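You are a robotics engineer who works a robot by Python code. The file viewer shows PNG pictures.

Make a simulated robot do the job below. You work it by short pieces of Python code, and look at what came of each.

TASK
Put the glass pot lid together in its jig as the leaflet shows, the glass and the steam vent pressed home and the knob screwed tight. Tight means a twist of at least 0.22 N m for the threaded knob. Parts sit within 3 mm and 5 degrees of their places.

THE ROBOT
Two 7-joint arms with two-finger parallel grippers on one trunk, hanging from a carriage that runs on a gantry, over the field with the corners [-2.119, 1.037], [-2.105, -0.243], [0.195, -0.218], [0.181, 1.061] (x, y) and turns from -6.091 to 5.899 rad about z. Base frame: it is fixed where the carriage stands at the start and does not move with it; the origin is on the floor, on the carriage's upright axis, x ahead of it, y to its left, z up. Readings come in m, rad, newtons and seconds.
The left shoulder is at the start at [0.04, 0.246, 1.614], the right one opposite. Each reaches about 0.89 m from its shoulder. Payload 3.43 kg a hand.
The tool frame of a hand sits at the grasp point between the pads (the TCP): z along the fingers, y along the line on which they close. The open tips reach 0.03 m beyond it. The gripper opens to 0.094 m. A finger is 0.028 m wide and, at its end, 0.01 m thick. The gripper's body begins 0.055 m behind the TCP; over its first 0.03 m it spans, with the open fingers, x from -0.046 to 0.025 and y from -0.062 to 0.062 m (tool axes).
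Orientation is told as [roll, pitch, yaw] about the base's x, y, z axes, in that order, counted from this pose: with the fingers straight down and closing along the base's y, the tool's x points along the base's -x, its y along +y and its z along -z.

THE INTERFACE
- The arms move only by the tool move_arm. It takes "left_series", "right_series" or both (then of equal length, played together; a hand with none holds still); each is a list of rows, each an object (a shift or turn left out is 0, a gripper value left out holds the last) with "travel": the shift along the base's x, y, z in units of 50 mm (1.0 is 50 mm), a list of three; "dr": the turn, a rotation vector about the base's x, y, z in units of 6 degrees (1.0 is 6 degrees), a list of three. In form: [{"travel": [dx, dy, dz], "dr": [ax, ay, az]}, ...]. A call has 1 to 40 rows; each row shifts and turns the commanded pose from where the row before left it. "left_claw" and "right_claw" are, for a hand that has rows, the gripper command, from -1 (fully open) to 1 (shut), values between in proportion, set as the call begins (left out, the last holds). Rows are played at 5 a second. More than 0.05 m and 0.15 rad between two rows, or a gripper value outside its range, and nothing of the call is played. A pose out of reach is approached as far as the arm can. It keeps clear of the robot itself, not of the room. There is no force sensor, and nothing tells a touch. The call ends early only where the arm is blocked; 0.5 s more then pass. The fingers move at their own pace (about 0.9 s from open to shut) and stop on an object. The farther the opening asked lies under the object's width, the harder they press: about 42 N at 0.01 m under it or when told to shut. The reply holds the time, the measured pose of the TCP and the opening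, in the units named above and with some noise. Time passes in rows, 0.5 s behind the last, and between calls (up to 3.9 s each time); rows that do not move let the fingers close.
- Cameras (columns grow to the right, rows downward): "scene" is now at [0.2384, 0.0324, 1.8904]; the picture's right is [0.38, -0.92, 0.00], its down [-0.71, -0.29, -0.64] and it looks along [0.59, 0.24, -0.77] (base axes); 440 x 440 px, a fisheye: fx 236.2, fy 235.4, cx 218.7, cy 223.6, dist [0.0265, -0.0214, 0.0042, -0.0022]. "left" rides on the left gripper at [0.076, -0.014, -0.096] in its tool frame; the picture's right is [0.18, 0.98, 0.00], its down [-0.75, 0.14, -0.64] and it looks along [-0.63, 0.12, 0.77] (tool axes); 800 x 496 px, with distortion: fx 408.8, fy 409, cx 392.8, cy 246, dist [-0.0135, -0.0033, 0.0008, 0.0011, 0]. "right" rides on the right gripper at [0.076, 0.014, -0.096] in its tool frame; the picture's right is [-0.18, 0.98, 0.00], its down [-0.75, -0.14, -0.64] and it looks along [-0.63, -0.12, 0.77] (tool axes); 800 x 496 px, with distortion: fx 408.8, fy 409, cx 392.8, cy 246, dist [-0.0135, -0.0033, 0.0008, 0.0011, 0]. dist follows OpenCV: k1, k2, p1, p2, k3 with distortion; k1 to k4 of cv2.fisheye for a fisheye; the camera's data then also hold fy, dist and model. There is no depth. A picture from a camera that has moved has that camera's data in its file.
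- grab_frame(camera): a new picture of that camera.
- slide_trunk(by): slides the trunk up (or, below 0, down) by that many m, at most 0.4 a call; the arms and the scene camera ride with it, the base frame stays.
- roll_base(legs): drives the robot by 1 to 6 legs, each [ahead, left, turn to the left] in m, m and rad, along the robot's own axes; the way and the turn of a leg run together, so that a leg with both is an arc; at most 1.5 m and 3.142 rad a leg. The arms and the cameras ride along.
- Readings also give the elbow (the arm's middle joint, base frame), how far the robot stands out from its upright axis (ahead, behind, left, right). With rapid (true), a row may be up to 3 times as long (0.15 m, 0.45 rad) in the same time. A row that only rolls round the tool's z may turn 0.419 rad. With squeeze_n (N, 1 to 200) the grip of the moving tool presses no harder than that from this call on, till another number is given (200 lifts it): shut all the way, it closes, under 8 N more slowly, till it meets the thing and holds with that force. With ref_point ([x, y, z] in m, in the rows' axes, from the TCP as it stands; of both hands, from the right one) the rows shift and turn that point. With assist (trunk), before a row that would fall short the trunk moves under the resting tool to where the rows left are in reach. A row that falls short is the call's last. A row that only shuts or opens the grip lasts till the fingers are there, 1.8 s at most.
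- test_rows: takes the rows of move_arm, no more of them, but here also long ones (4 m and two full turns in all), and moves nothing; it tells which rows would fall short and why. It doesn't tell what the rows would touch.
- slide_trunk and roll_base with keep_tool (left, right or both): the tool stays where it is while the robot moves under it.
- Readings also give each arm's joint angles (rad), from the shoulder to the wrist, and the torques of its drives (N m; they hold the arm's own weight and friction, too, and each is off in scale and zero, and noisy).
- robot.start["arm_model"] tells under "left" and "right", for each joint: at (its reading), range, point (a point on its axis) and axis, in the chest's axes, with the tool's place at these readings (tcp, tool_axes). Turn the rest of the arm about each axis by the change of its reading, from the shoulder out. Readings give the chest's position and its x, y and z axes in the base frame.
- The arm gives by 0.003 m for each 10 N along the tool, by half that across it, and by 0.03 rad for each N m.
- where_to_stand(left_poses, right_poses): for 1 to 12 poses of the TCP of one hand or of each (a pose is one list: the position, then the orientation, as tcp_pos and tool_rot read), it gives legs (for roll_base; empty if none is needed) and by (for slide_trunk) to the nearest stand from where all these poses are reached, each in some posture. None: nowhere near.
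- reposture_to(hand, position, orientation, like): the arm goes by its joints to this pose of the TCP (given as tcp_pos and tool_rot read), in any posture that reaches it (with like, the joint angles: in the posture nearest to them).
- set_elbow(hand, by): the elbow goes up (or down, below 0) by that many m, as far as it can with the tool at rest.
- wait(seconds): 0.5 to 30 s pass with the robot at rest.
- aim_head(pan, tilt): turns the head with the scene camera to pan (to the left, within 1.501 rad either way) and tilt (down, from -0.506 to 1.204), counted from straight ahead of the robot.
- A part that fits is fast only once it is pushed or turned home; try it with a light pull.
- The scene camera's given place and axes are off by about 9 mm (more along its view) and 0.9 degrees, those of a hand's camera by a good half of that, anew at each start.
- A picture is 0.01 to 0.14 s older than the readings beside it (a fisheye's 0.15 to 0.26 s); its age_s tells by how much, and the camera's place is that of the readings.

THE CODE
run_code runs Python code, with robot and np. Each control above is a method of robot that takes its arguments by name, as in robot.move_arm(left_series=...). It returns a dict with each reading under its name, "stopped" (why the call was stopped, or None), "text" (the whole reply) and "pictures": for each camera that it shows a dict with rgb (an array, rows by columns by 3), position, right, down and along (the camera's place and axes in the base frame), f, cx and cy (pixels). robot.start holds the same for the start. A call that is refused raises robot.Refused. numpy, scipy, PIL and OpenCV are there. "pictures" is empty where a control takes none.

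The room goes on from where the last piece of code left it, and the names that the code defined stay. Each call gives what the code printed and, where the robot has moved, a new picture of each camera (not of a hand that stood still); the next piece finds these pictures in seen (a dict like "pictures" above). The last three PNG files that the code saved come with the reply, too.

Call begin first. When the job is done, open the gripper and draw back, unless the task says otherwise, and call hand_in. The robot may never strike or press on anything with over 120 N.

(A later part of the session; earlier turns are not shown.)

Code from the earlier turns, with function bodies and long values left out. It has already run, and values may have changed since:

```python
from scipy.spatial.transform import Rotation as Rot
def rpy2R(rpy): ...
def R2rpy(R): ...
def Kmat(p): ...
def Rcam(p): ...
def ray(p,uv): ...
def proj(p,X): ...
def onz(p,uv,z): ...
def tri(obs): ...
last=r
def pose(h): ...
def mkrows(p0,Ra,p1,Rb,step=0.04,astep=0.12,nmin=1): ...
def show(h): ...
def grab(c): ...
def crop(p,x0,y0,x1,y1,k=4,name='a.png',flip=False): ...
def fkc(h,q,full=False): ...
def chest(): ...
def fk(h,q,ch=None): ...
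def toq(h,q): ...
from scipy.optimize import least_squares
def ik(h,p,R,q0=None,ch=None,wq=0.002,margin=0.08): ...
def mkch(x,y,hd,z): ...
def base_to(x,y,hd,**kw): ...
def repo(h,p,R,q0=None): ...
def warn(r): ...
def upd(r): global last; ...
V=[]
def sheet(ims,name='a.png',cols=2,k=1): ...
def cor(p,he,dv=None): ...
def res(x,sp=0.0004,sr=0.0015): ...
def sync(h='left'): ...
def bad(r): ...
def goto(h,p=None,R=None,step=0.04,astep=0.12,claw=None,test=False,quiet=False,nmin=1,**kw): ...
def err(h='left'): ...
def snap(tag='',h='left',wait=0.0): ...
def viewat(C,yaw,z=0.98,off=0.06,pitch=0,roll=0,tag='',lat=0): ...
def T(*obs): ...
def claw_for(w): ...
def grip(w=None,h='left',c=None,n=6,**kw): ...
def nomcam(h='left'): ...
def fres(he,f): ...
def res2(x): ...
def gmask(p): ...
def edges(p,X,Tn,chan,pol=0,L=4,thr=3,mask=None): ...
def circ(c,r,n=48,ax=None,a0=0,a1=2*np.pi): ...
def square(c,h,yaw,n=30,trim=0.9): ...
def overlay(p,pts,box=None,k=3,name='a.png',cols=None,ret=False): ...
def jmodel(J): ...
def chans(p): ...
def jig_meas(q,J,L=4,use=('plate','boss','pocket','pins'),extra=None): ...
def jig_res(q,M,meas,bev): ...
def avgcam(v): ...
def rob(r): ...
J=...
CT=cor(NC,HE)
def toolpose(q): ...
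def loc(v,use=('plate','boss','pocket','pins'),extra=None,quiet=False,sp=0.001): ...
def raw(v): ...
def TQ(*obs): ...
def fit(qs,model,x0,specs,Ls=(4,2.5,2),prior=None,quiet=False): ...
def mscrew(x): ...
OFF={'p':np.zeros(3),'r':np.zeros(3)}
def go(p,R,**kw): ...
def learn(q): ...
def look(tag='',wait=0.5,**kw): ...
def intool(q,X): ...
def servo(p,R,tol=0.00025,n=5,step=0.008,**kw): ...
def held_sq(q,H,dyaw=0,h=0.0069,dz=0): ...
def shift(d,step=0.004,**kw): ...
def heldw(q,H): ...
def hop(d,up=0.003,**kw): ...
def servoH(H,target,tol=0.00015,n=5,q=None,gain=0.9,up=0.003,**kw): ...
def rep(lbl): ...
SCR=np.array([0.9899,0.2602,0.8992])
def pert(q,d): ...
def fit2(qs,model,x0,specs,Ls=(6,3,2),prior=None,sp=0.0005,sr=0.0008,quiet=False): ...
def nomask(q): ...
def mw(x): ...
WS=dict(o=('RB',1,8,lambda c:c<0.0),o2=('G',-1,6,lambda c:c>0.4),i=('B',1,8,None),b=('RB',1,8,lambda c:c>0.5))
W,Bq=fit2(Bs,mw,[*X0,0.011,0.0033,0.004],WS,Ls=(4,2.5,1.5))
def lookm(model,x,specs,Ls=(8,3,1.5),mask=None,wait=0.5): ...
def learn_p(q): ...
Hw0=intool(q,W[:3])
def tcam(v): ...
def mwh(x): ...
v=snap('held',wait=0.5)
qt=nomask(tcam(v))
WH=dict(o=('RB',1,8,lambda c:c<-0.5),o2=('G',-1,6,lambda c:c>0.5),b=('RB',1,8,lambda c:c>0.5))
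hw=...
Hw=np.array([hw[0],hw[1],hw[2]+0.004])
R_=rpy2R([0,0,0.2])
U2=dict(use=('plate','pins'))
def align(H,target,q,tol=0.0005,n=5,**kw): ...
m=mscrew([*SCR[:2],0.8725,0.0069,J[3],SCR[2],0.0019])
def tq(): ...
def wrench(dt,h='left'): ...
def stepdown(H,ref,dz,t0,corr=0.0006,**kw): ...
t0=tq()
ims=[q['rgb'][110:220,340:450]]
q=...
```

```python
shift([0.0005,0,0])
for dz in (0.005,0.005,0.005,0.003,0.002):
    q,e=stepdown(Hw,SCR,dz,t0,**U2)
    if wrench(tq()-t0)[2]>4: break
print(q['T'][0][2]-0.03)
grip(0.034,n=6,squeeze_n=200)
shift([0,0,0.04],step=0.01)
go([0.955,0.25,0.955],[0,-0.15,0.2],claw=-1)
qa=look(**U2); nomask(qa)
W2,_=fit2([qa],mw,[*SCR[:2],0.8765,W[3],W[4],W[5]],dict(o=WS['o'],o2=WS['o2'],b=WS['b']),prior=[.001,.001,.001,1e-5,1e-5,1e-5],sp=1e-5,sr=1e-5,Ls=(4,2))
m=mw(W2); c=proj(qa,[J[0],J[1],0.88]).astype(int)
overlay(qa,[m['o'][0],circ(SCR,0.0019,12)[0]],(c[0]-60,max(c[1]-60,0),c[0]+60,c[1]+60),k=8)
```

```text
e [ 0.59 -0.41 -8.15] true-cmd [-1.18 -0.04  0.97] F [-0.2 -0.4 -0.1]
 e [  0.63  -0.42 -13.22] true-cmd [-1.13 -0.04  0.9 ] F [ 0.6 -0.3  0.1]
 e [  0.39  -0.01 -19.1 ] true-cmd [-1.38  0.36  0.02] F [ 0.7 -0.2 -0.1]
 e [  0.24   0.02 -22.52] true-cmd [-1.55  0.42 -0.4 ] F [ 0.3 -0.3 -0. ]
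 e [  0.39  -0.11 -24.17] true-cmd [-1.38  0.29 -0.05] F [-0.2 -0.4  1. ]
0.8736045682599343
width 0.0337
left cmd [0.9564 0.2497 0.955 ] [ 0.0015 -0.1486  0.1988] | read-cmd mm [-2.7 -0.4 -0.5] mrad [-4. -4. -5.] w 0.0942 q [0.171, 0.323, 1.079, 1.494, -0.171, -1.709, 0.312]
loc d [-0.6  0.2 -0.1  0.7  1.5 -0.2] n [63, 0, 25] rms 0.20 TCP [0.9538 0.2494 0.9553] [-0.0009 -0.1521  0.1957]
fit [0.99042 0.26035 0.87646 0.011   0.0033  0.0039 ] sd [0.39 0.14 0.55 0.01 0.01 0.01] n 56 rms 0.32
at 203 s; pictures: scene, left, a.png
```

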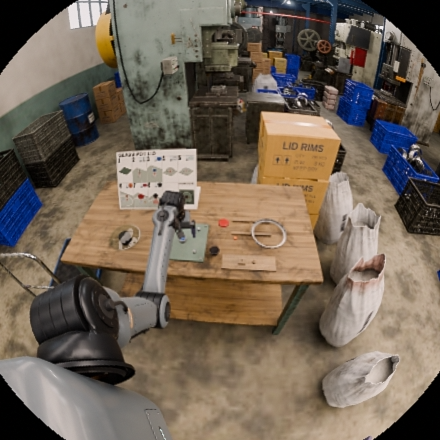

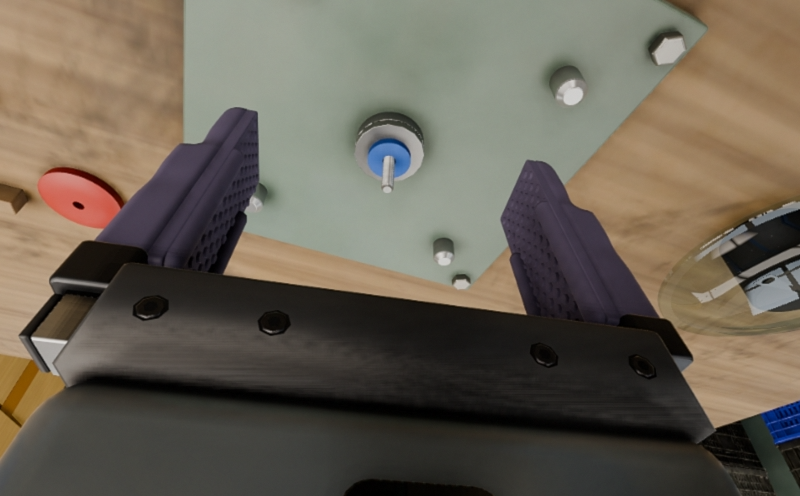

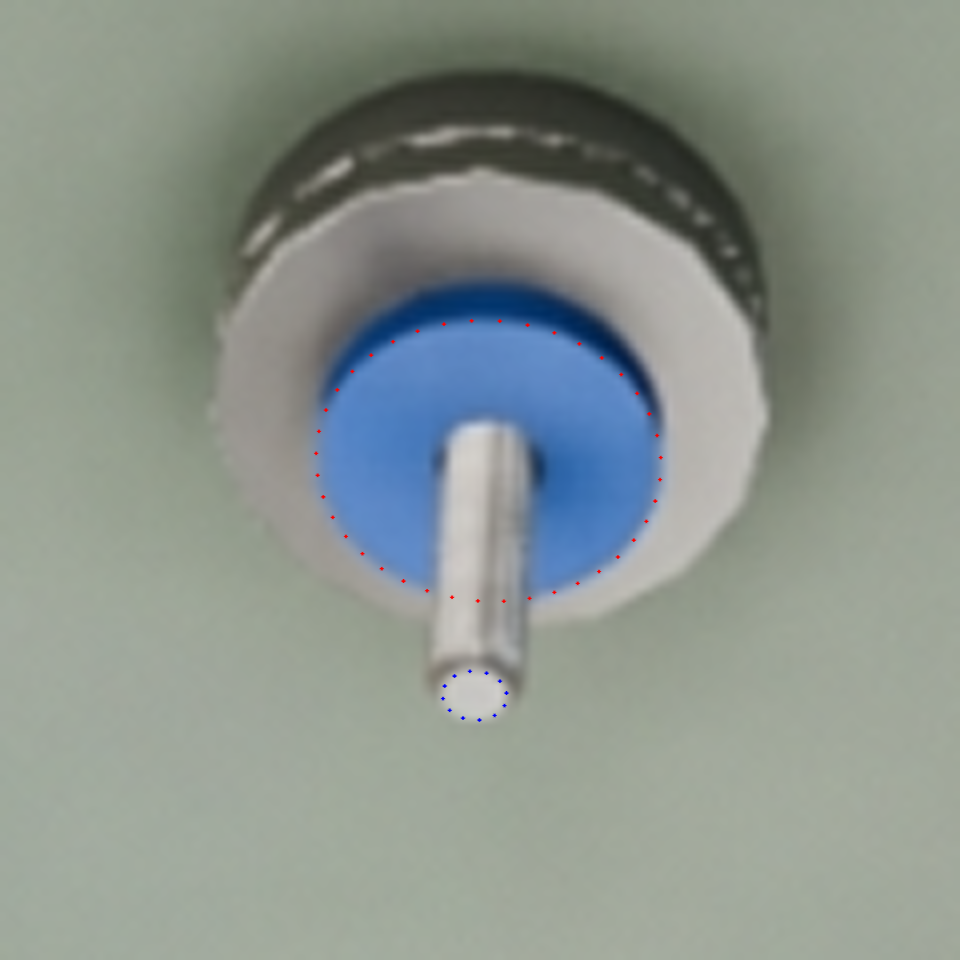

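```python
go([0.95,0.2,0.99],[0,-0.3,0.0])
def base_rel(dx,dy,dth=0,**kw):
    bh=last['robot x, y, heading'][2]
    d=Rot.from_euler('z',-bh).as_matrix()[:2,:2]@np.array([dx,dy]); legs=[]
    if np.linalg.norm(d)>0.002: legs.append([float(d[0]),float(d[1]),0])
    if abs(dth)>0.005: legs.append([0,0,float(dth)])
    r=upd(robot.roll_base(legs=legs,**kw)); print(r['robot x, y, heading'],r['chest position']); sync(); OFF['p']=np.zeros(3); OFF['r']=np.zeros(3); return r
base_rel(0.0,-0.17)
RV=[]
go([0.95,-0.09,0.98],[0,-0.25,-0.2]); RV.append(raw(snap('rim',wait=0.5)))
go([1.0,-0.04,0.975],[0,-0.15,-0.9]); RV.append(raw(snap('rim',wait=0.5)))
go([0.99,-0.16,0.96],[0,-0.15,0.6]); RV.append(raw(snap('rim',wait=0.5)))
go([0.94,-0.13,0.93],[0,-0.6,0.0]); RV.append(raw(snap('rim',wait=0.5)))
sheet([v['rgb'][:320] for v in RV[:2]],cols=1,k=2,name='a.png'); sheet([v['rgb'][:320] for v in RV[2:]],cols=1,k=2,name='b.png')
```

```text
left cmd [0.9526 0.2004 0.9897] [ 0.0018 -0.2961  0.0029] | read-cmd mm [-1.8 -1.3 -0.3] mrad [-1. -5. -5.] w 0.0942 q [0.171, 0.25, 1.012, 1.665, -0.23, -1.669, 0.248]
[0.185, -0.0174, -1.063] [0.1859, -0.0212, 1.3754]
left cmd [ 0.95 -0.09  0.98] [ 0.   -0.25 -0.2 ] | read-cmd mm [ 0.   1.5 -0.5] mrad [5. 1. 4.] w 0.0942 q [0.274, 0.272, 0.766, 1.527, -0.23, -1.667, 0.286]
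left cmd [ 1.    -0.04   0.975] [ 0.   -0.15 -0.9 ] | read-cmd mm [-1.1  0.2  1.1] mrad [ 0. -2. -4.] w 0.0942 q [0.459, 0.417, 1.028, 1.192, -0.585, -1.703, -0.346]
left cmd [ 0.99 -0.16  0.96] [ 0.   -0.15  0.6 ] | read-cmd mm [-0.1  0.2  2.2] mrad [ 2. -1.  3.] w 0.0942 q [0.541, 0.442, 0.374, 1.025, 0.278, -1.63, 0.838]
left cmd [ 0.94 -0.13  0.93] [ 0.  -0.6  0. ] | read-cmd mm [0.6 0.8 0.4] mrad [ 2. -1.  0.] w 0.0942 q [0.0, 0.407, 0.314, 1.569, 0.119, -1.26, 0.686]
at 215 s; pictures: scene, right, left, a.png, b.png
```

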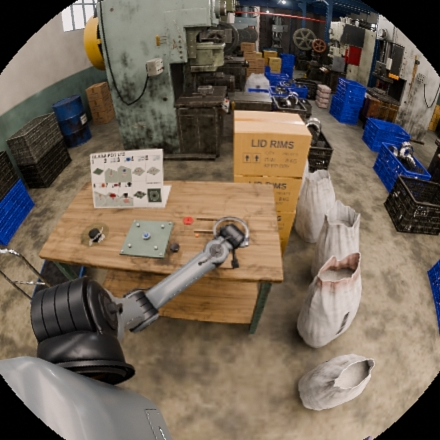

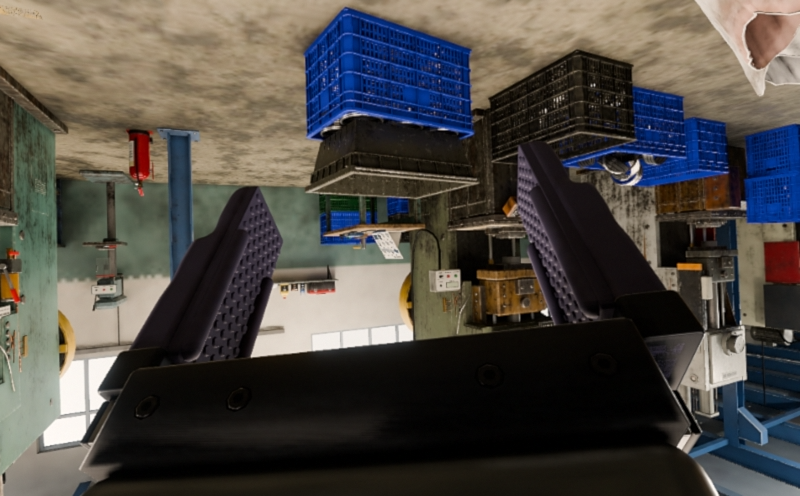

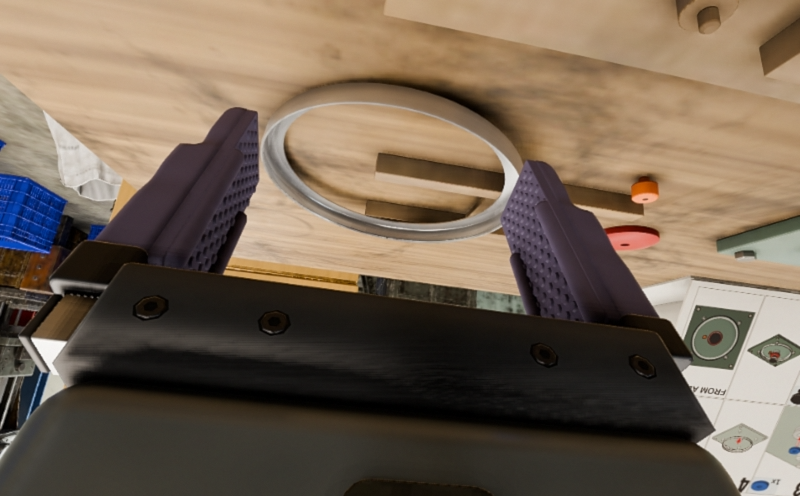

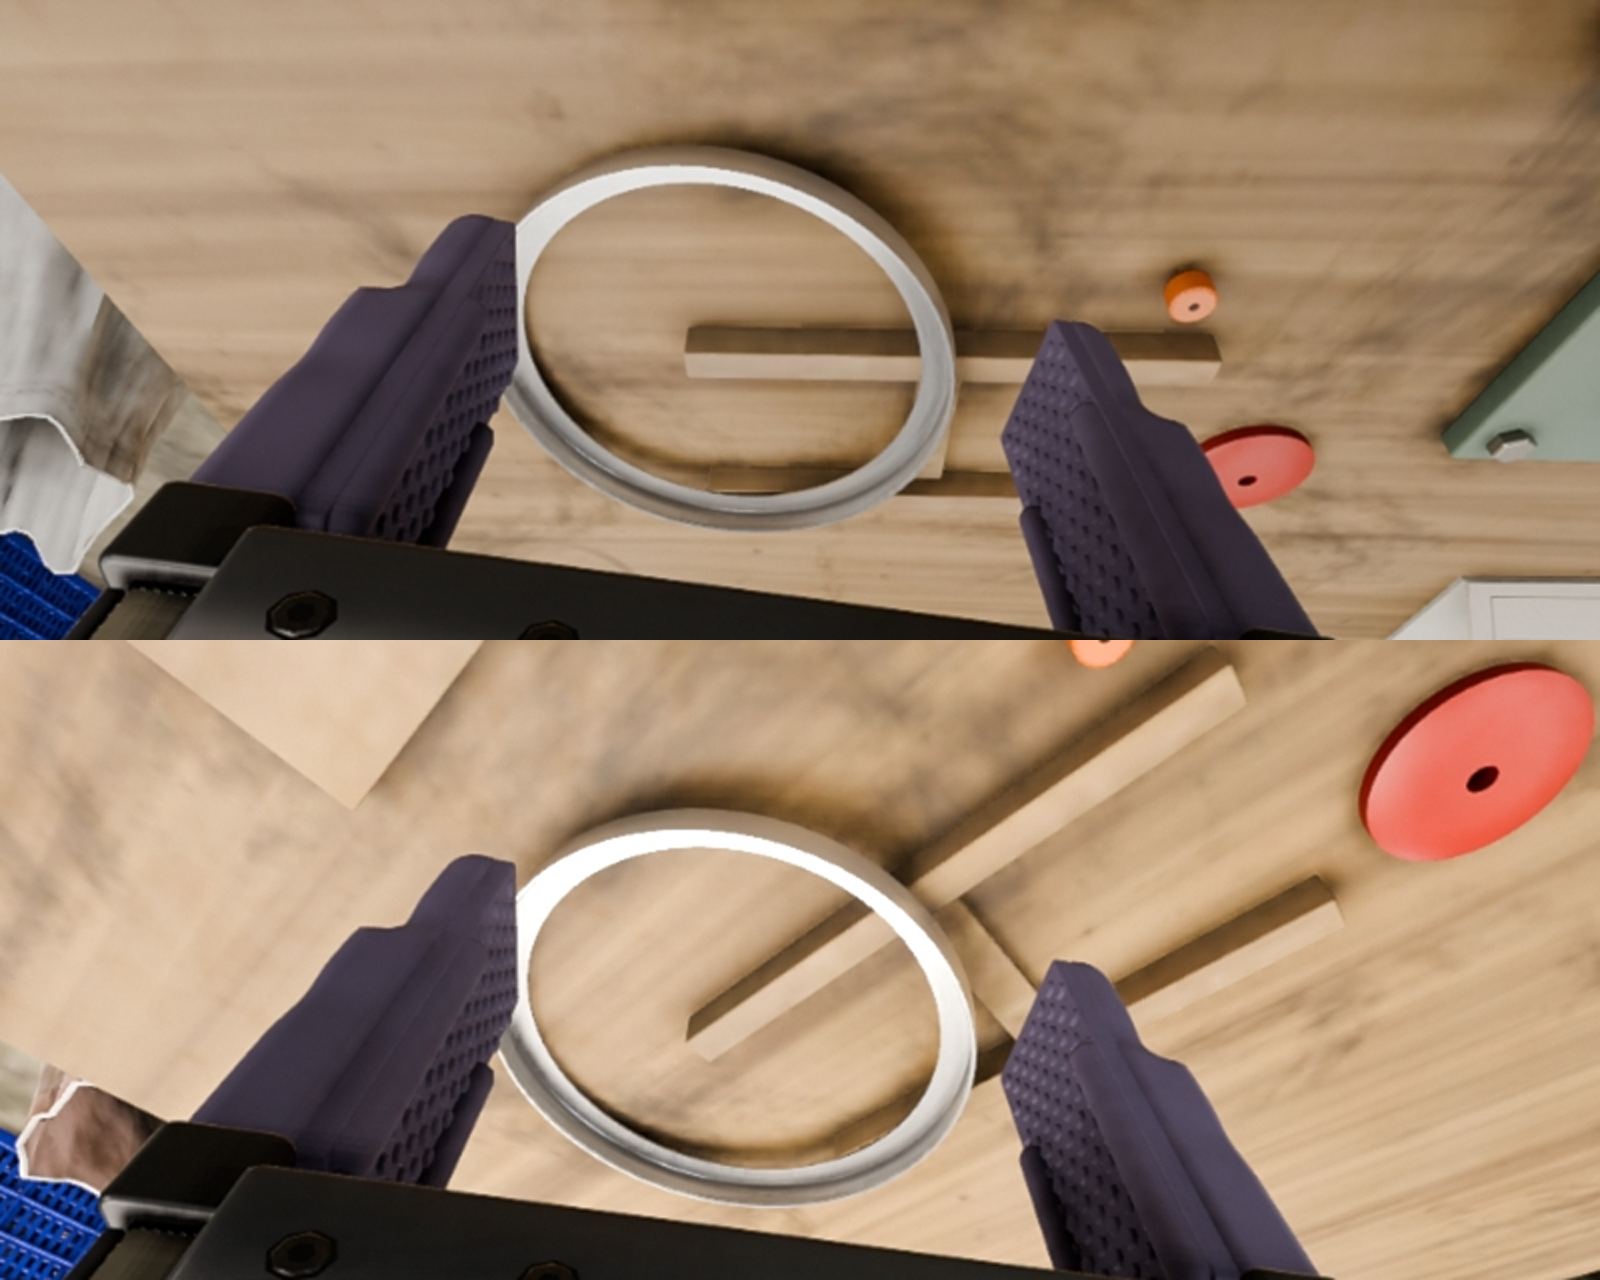

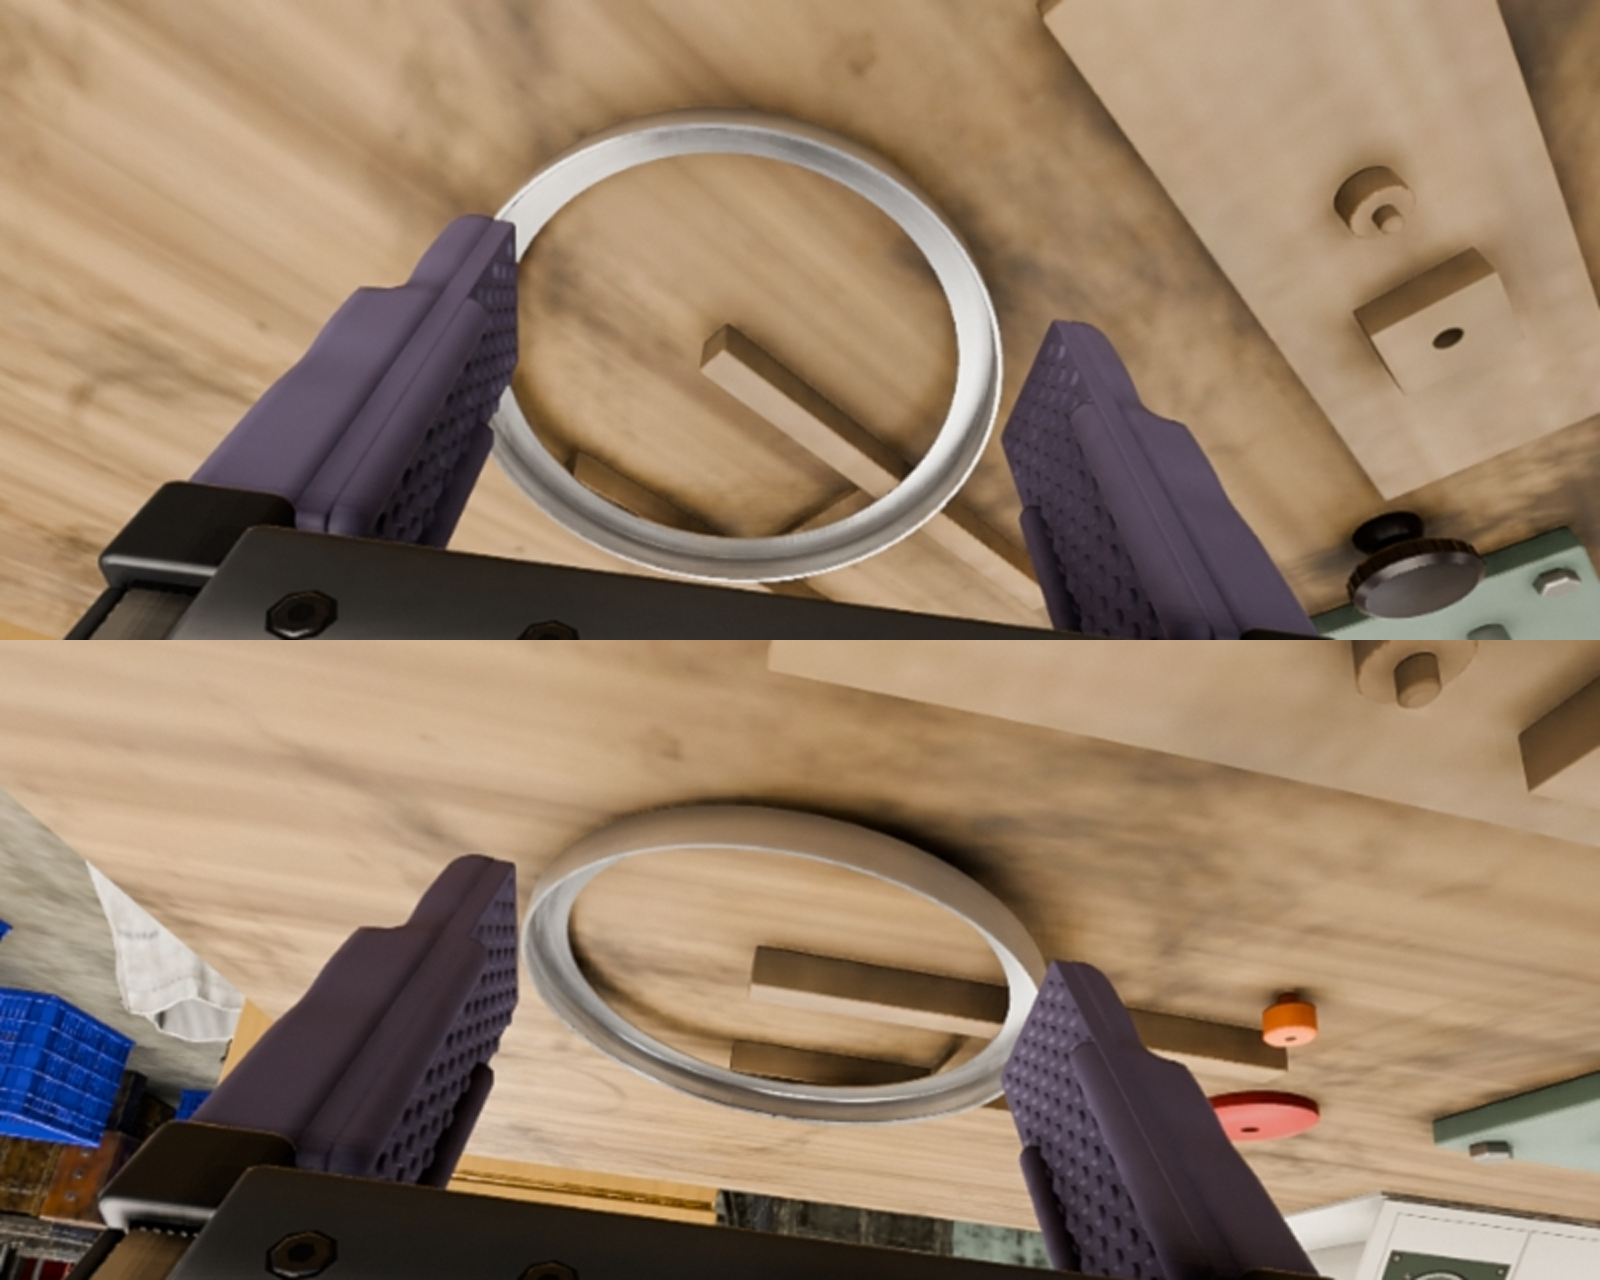

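```python
def axes(rx,ry): return Rot.from_rotvec([rx,ry,0]).as_matrix()
def mrim(x):
    ax=axes(x[3],x[4]); c=np.array(x[:3])
    return dict(top=circ(c+ax[:,2]*x[6],x[5],72,ax),bot=circ(c,x[5],72,ax),inn=circ(c+ax[:,2]*x[8],x[7],72,ax),innb=circ(c,x[7],72,ax))
# hand-picked points (2x sheet coordinates)
PT=[(0,'top',[(700,166),(955,360),(770,531),(880,235),(900,487),(580,484)]),(0,'inn',[(690,183),(921,350),(740,497),(526,300)]),(0,'bot',[(690,145),(850,190)]),
(1,'top',[(700,189),(975,420),(780,566),(900,265),(600,512)]),(1,'inn',[(700,206),(941,400),(760,529),(529,340)]),(1,'bot',[(700,168)]),
(2,'top',[(720,120),(1003,370),(750,582),(900,180),(560,515)]),(2,'inn',[(720,152),(958,350),(745,537)]),
(3,'top',[(700,204),(840,483),(523,300),(600,408)]),(3,'inn',[(830,447),(568,290)]),(3,'bot',[(730,165),(900,208)])]
def cdist(q,Xc,uv):
    u=proj(q,Xc); a=u; b=np.roll(u,-1,0); out=[]
    for p in uv:
        t=np.clip(((p-a)*(b-a)).sum(1)/((b-a)**2).sum(1),0,1); d=p-(a+t[:,None]*(b-a)); k=np.argmin((d**2).sum(1)); e=(b-a)[k]; out.append((e[0]*d[k,1]-e[1]*d[k,0])/np.linalg.norm(e))
    return out
def f(x):
    M=mrim(x); return np.concatenate([cdist(RV[i],M[k][0],np.array(p)/2-0.25) for i,k,p in PT])
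o=least_squares(f,[1.06,-0.125,0.86,0.1,0,0.081,0.012,0.072,0.002],x_scale=0.001); print(o.x,o.fun.round(1))
RM=o.x
RS=dict(top=('RB',1,5,lambda c:c<-0.3),inn=('RB',-1,5,lambda c:c>0.2))
RM,RVq=fit2(RV,mrim,RM,dict(RS,innb=('I',1,5,lambda c:c<-0.5)),Ls=(2.5,1.5),prior=[.003,.003,.003,.03,.03,.002,.001,.002,.001])
ims=[]
for qq in RVq:
    m=mrim(RM); ims.append(overlay(qq,[m[k][0] for k in m],(240,40,540,300),k=3,ret=True))
sheet(ims,cols=2)
```

```text
[ 1.0582 -0.1177  0.8595  0.0874 -0.0757  0.0807  0.0105  0.0696  0.0003] [-0.2  0.5 -0.6  1.4 -1.2  3.2  0.2  0.3  0.6 -0.4  0.4  1.8 -1.3 -0.3  1.3 -0.4 -1.  -0.3  0.4  1.5 -0.1 -0.7  0.2  0.3  1.9  0.4 -1.6  0.1 -0.5
 -0.1 -0.3 -1.  -1.  -1.1 -1.3 -0.3  1.2 -2. ]
fit [ 1.0585  -0.11815  0.85943  0.08135 -0.07884  0.08098  0.01138  0.0699   0.00032] sd [0.51 0.28 0.54 1.11 1.79 0.26 0.19 0.2  0.39] n 330 rms 0.45
at 215 s; pictures: a.png
```

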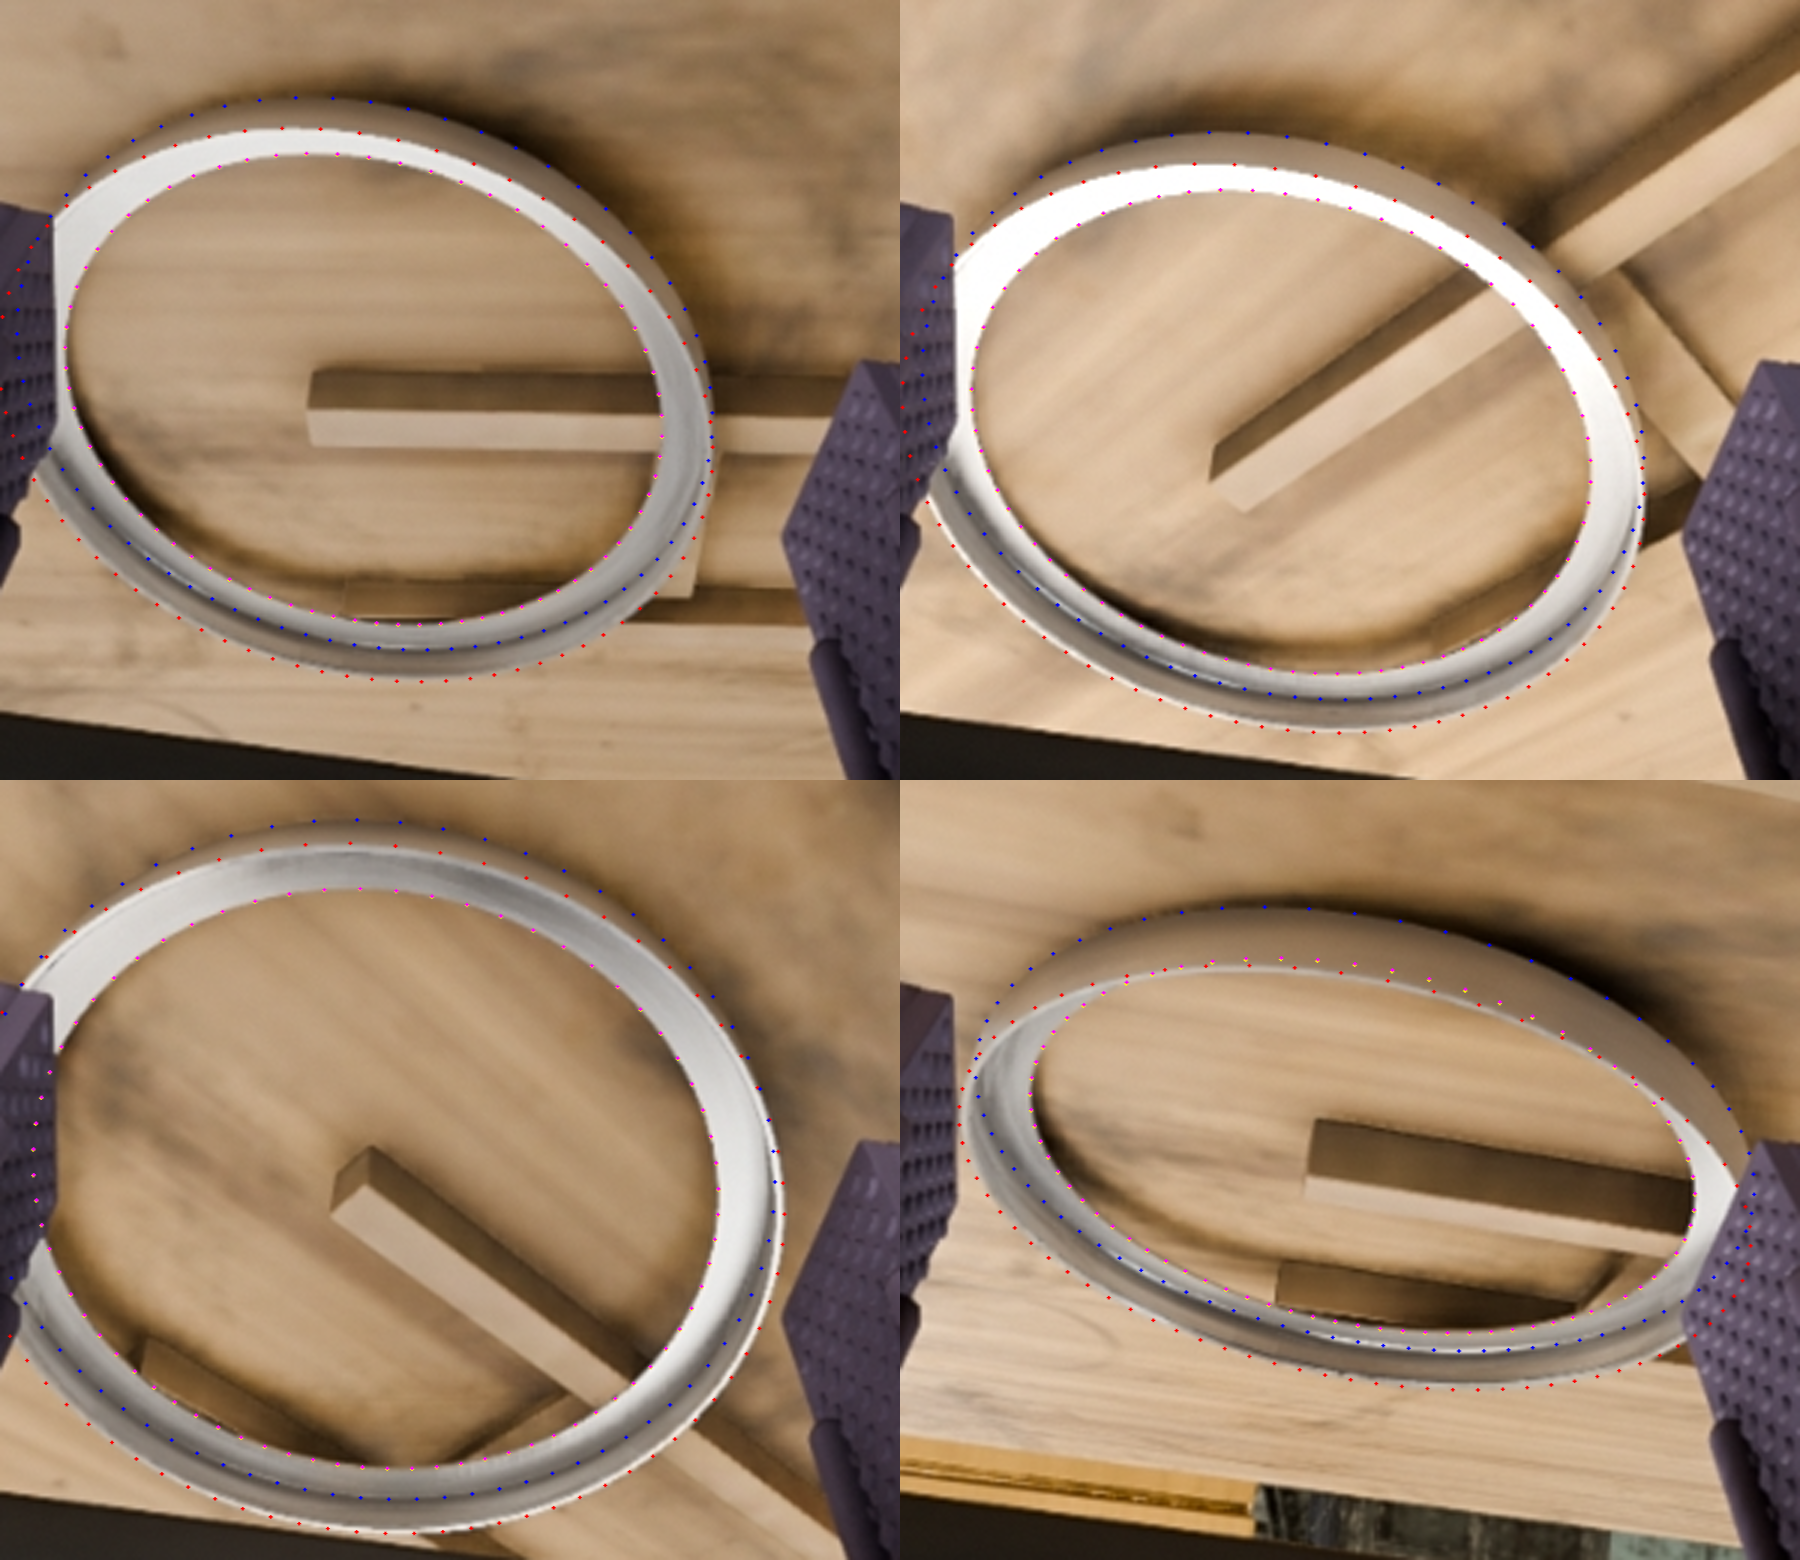

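```python
axr=axes(RM[3],RM[4]); Rr=axr@rpy2R([0,0,-np.pi/2])
Gr=RM[:3]+axr@np.array([-0.0797,0,0.033]); print(Gr,R2rpy(Rr))
print(ik('left',Gr,Rr),ik('left',[0.91,0.26,0.90],[0,0,-1.57]),ik('left',[0.91,0.26,0.95],[0,0,-1.57]))
go([0.96,-0.12,0.96],[0,-0.2,-0.6],claw=claw_for(0.016))
go(Gr+axr[:,2]*0.022,Rr,step=0.02)
RS3=dict(RS)
q=lookm(mrim,RM,RS3,Ls=(5,3,1.5)); print(intool(q,RM[:3]),Rot.from_matrix(q['T'][1]@Rr.T).as_rotvec(),OFF)
m=mrim(RM); overlay(q,[m[k][0] for k in m],(200,0,800,320),k=2.6)
```

```text
[ 0.9765 -0.1206  0.886 ] [ 0.079   0.0813 -1.5676]
(array([ 0.4776,  0.5591,  0.4722,  0.8094, -0.7592, -1.4144, -0.4395]), np.float64(5.773492453287268e-05)) (array([-0.0002,  0.6253,  1.6012,  0.9492, -1.386 , -1.5889, -0.7199]), np.float64(0.00012527535681621554)) (array([ 0.1764,  0.4873,  1.6651,  1.2939, -0.861 , -1.8628, -1.327 ]), np.float64(8.455411805354477e-05))
left cmd [ 0.96 -0.12  0.96] [ 0.  -0.2 -0.6] | read-cmd mm [-1.9  0.5  0.7] mrad [ 1. -1. -4.] w 0.0157 q [0.393, 0.284, 0.845, 1.342, -0.513, -1.635, 0.08]
left cmd [ 0.9747 -0.1224  0.9078] [ 0.079   0.0813 -1.5676] | read-cmd mm [-0.4  1.4  0.4] mrad [ 5.  0. -2.] w 0.0157 q [0.471, 0.529, 0.545, 0.897, -0.792, -1.511, -0.443]
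[-0.0013  0.0803  0.0556] [0.0038 0.0007 0.0001] {'p': array([ 0.0006, -0.001 , -0.0007]), 'r': array([0., 0., 0.])}
at 219 s; pictures: scene, left, a.png
```

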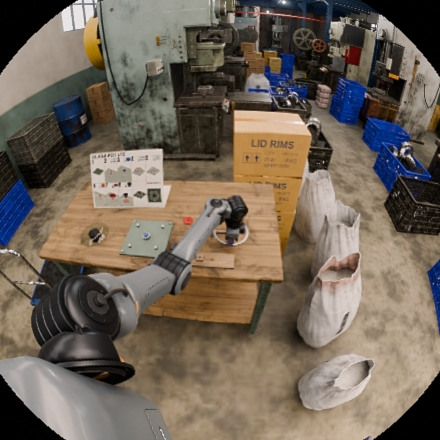

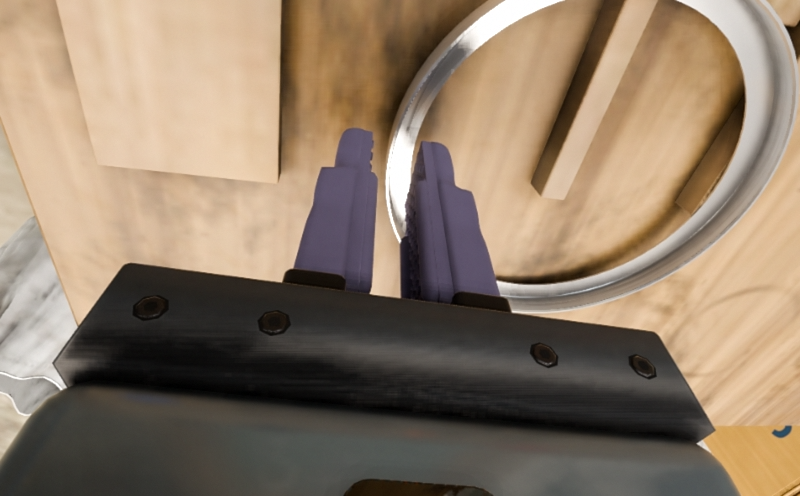

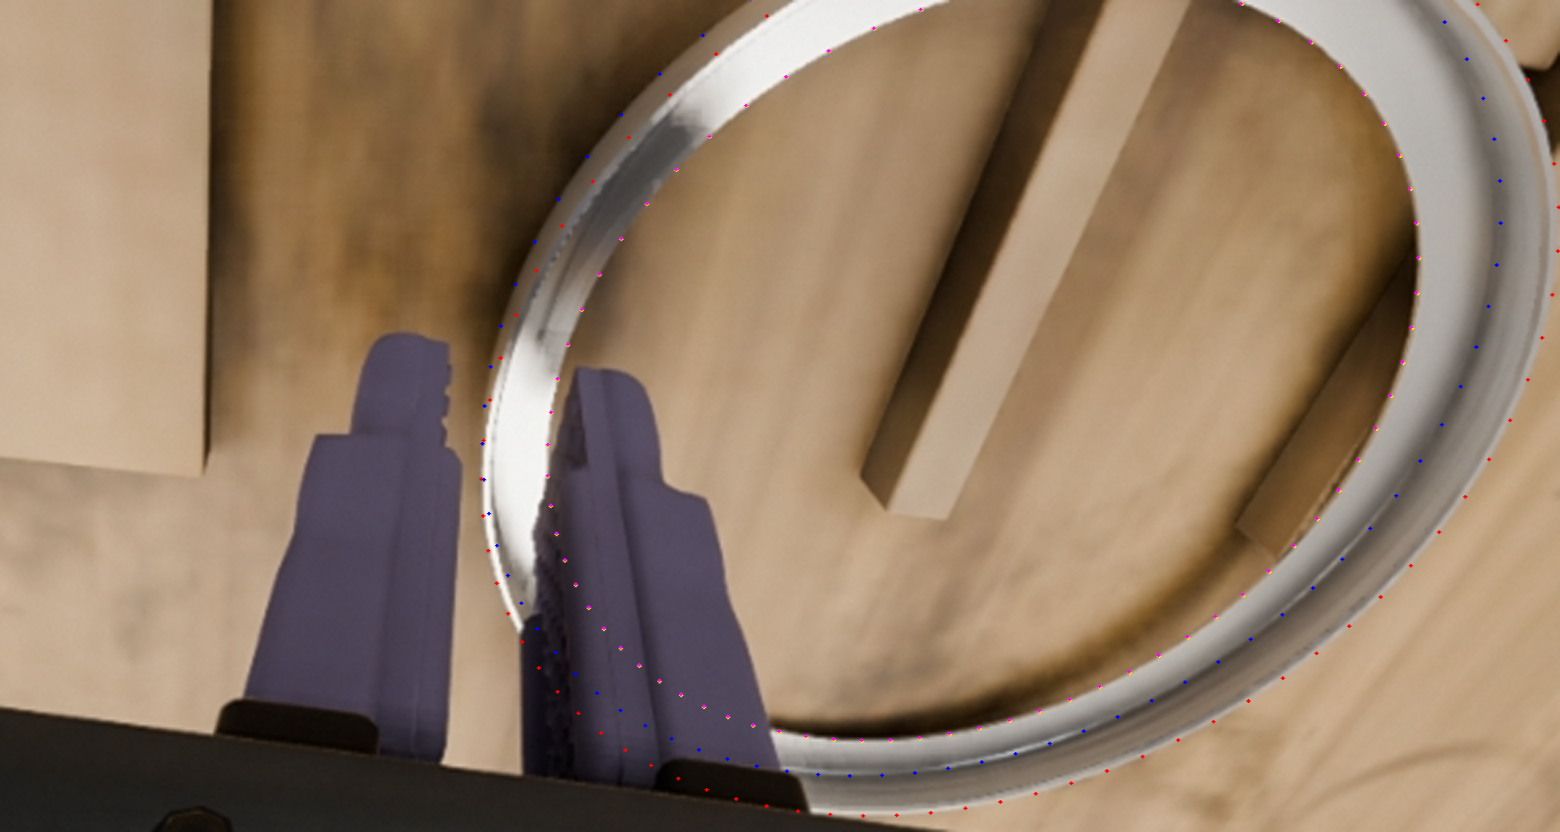

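```python
go(Gr+axr[:,2]*0.004,Rr,step=0.006); t0=tq()
for k in (0.002,0.0):
    go(Gr+axr[:,2]*k,Rr,step=0.006,quiet=True)
    q=lookm(mrim,RM,RS3,Ls=(3,1.5)); print(intool(q,RM[:3]),'F',wrench(tq()-t0).round(1))
grip(0.006,n=4)
grip(c=1,n=6)
v=snap('rimheld',wait=0.5); q=raw(v); print('F',wrench(tq()-t0).round(1))
m=mrim(RM); overlay(q,[m[k][0] for k in m],(200,0,800,320),k=2.6)
```

```text
left cmd [ 0.9767 -0.1219  0.8893] [ 0.079   0.0813 -1.5676] | read-cmd mm [-0.1  0.5  0.5] mrad [ 2.  1. -2.] w 0.0157 q [0.475, 0.55, 0.487, 0.827, -0.742, -1.436, -0.461]
[-0.0007  0.0796  0.0351] F [ 0.1  0.6 -0.1 -0.1 -0.2 -0. ]
[0.0012 0.0797 0.0325] F [ 0.2  0.2  0.2  0.  -0.1 -0. ]
width 0.0053
width 0.002
F [ 0.6  0.3  0.2  0.  -0.2 -0.1]
at 226 s; pictures: scene, left, a.png
```

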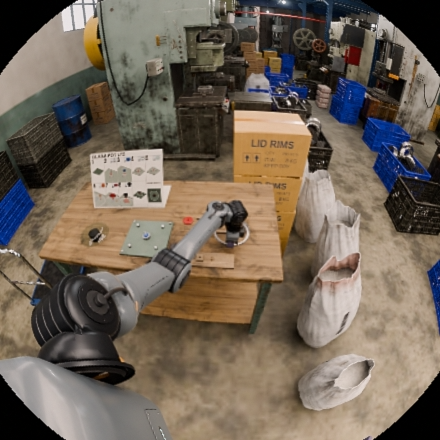

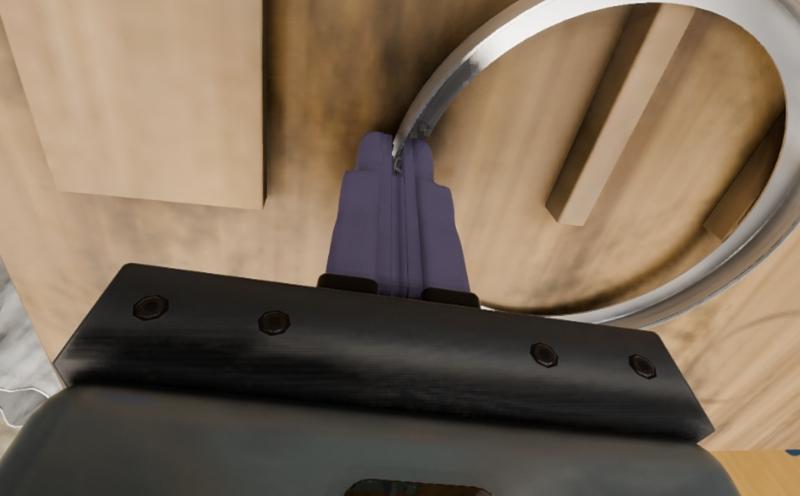

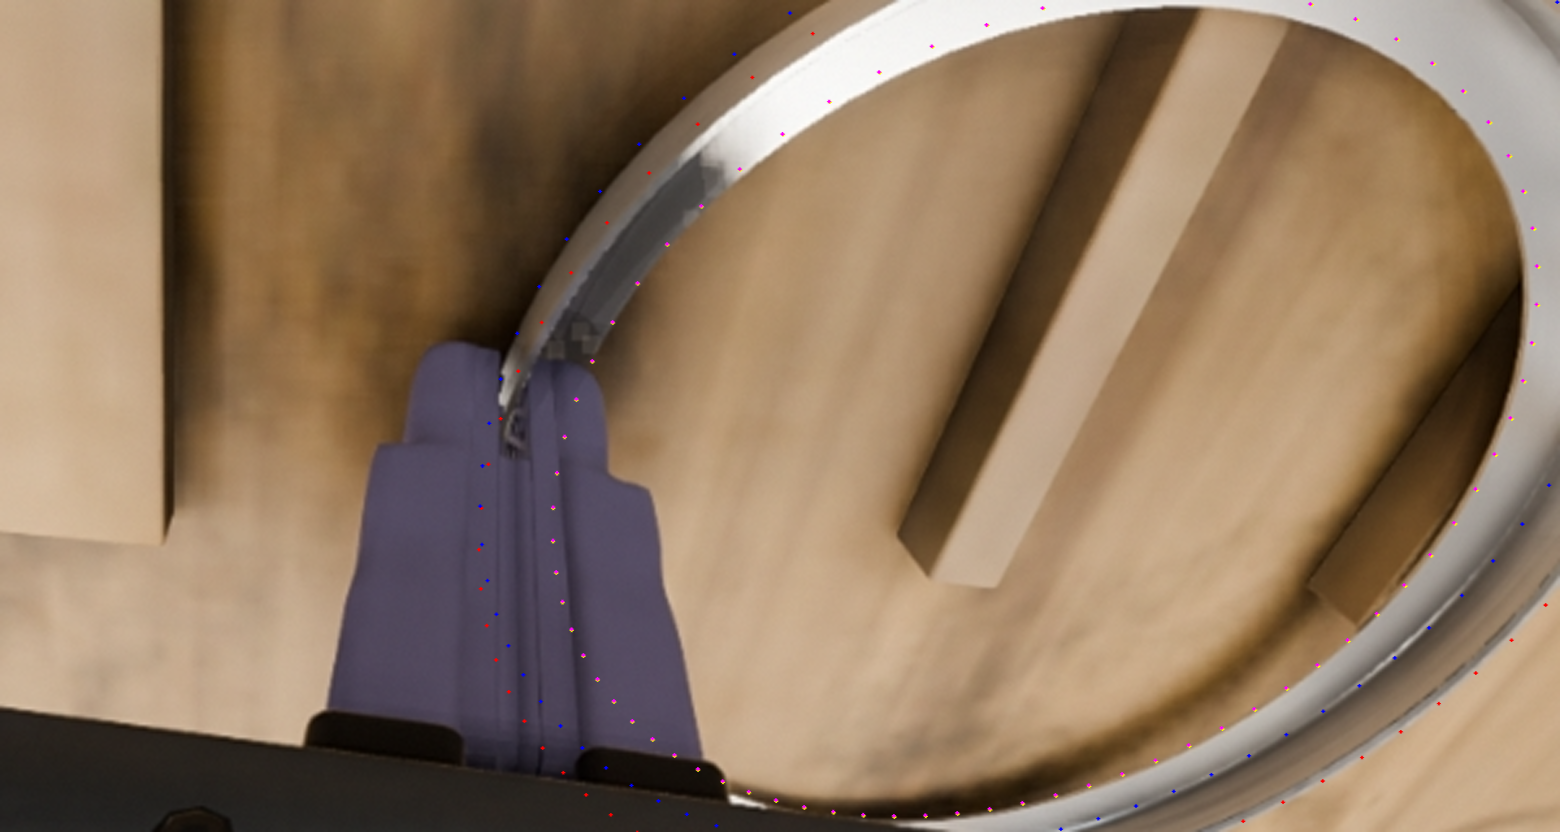

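```python
shift([0,0,0.02],step=0.005)
go([0.965,-0.11,0.94],[0,0,-np.pi/2],step=0.01,astep=0.04)
v=snap('rimheld',wait=0.5); qt=tcam(v)
FL=np.diag([1.,-1,-1])
def mrimh(x):
    ax=axes(x[3],x[4])@FL; c=np.array(x[:3])
    return dict(top=circ(c+ax[:,2]*RM[6],RM[5],72,ax),bot=circ(c,RM[5],72,ax),inn=circ(c+ax[:,2]*RM[8],RM[7],72,ax),innb=circ(c,RM[7],72,ax))
m=mrimh([-0.003,0.0795,0.0325,0,0]); overlay(qt,[m[k][0] for k in ('top','bot','inn')],(200,0,800,340),k=2.6); print(last['left_grip_width'])
```

```text
left cmd [ 0.9655 -0.1105  0.9398] [ 0.      0.     -1.5708] | read-cmd mm [-1.5  1.3  0.1] mrad [ 2. -3.  1.] w 0.002 q [0.517, 0.456, 0.817, 0.979, -0.949, -1.695, -0.471]
0.002
at 229 s; pictures: scene, left, a.png
```

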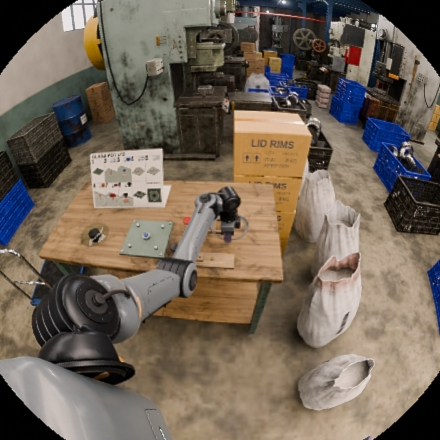

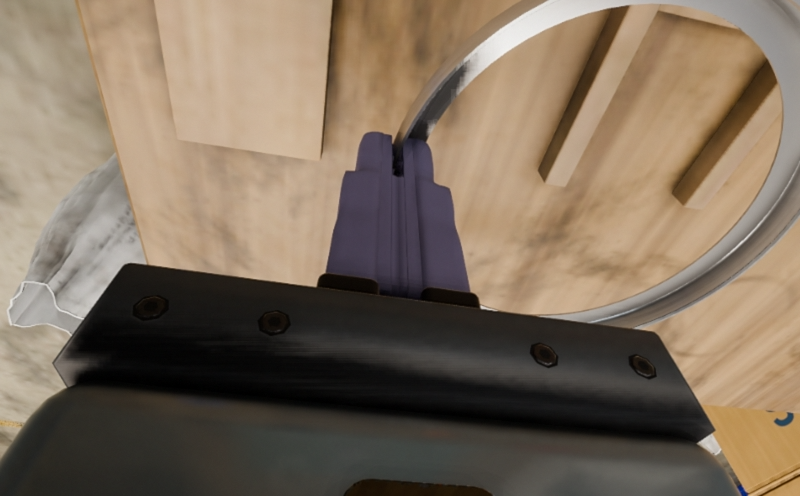

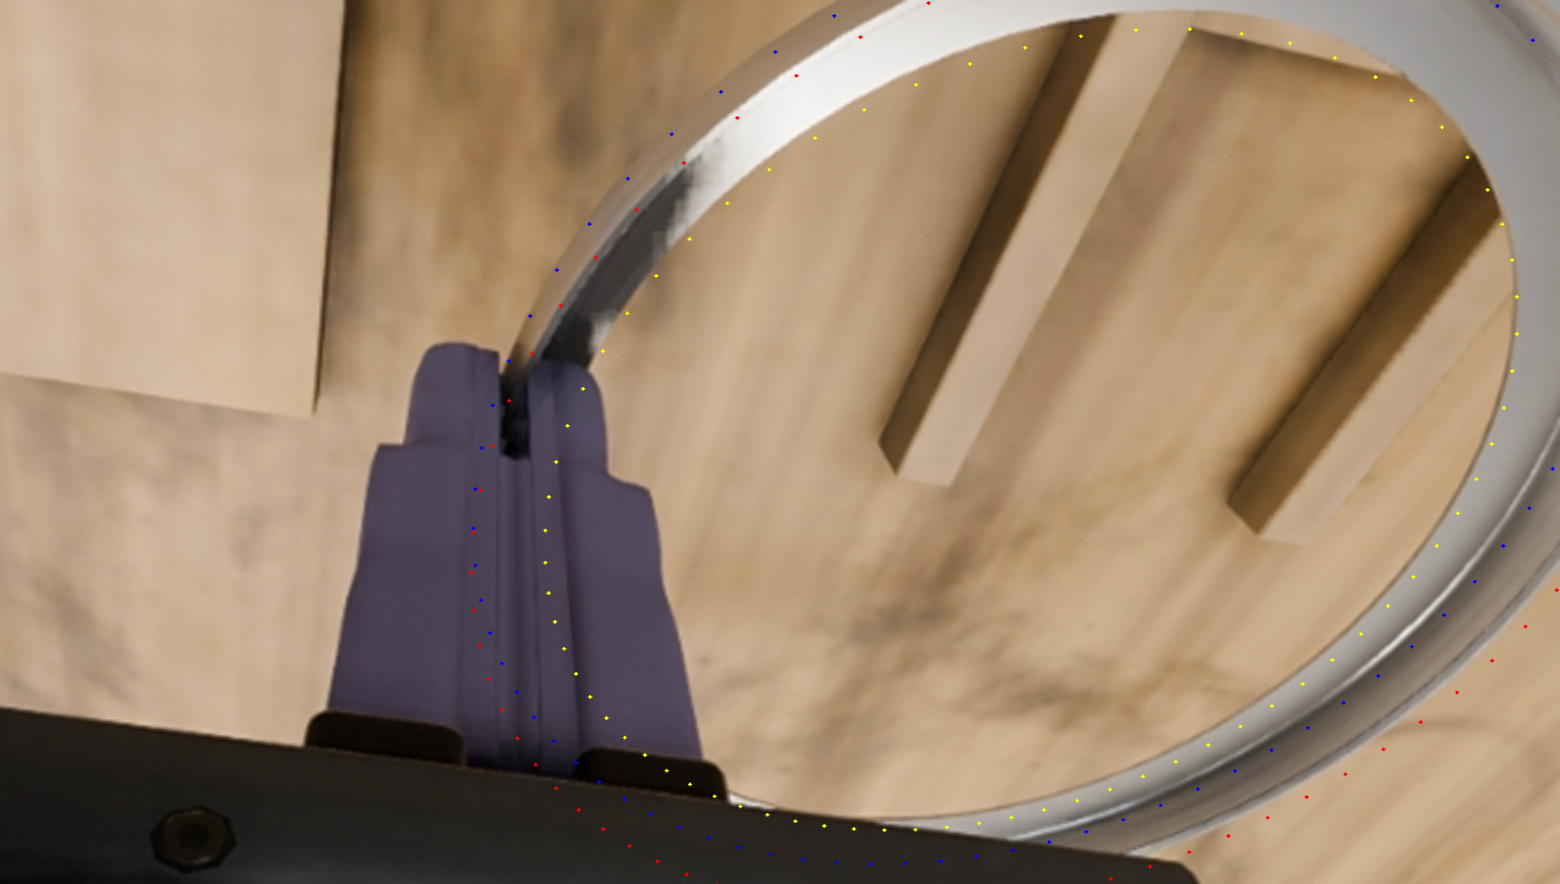

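```python
hr,_=fit2([qt],mrimh,[-0.001,0.0795,0.0335,0.0,0],RS,Ls=(8,4,2,1.5),sp=1e-6,sr=1e-6,prior=[.003,.001,.003,.05,.05])
upd(robot.slide_trunk(by=0.025)); sync()
base_rel(0,0.19)
show('left')
def rimpose(q,hr):
    t,R=q['T']; return t+R@hr[:3], R@(axes(hr[3],hr[4])@FL)[:,2]
nh=(axes(hr[3],hr[4])@FL)[:,2]
Rp=rpy2R([0,0,-np.pi/2]); n_=Rp@nh; Rp=Rot.from_rotvec(np.cross(n_,[0,0,1])).as_matrix()@Rp; print(R2rpy(Rp))
go(np.array([J[0],J[1],0.92])-Rp@hr[:3],Rp,step=0.025)
go(np.array([J[0],J[1],0.89])-Rp@hr[:3],Rp,step=0.01)
q=look(use=('plate','boss','pins'))
qt2=tcam(V[-1]); 
m=mrimh(hr); M=jmodel(J); overlay(q,[proj(qt2,m[k][0]) for k in ('top','bot','inn')]+[M['plate'][0],M['pins'][0],M['boss'][0]],(100,0,800,340),k=2.3); print(rimpose(q,hr))
```

```text
fit [-0.00146  0.07935  0.03367  0.01235 -0.00125] sd [0.26 0.51 0.98 8.53 4.55] n 32 rms 0.19
[0.1878, 0.1692, -1.061] [0.187, 0.1647, 1.4007]
left pos [0.9654, 0.0792, 0.9653] rot [0.001, 0.0, -1.568] w 0.002 
   q [0.522, 0.457, 0.82, 0.972, -0.974, -1.696, -0.45] tq [15.24, 13.34, -0.19, 7.87, -0.03, -0.06, -0.09] elbow [0.6505, 0.1906, 1.156]
[ 0.0124  0.0012 -1.5708]
left cmd [0.9097 0.2613 0.9527] [ 0.0124  0.0012 -1.5708] | read-cmd mm [ 1.  -1.1 -0.1] mrad [-3.  2.  2.] w 0.002 q [0.358, 0.298, 1.405, 1.361, -1.164, -1.897, -0.775]
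left cmd [0.9097 0.2613 0.9227] [ 0.0124  0.0012 -1.5708] | read-cmd mm [ 0.7 -0.8  0. ] mrad [-3.  2.  2.] w 0.002 q [0.264, 0.325, 1.328, 1.286, -1.143, -1.765, -0.714]
loc d [-0.6 -0.2 -0.  -0.3 -0.4  0.5] n [26, 0, 45, 4] rms 0.29 TCP [0.9097 0.2612 0.922 ] [ 0.0109 -0.0015 -1.5684]
(array([0.9894, 0.2598, 0.8892]), array([0.0014, 0.0028, 1.    ]))
at 236 s; pictures: scene, right, left, a.png
```

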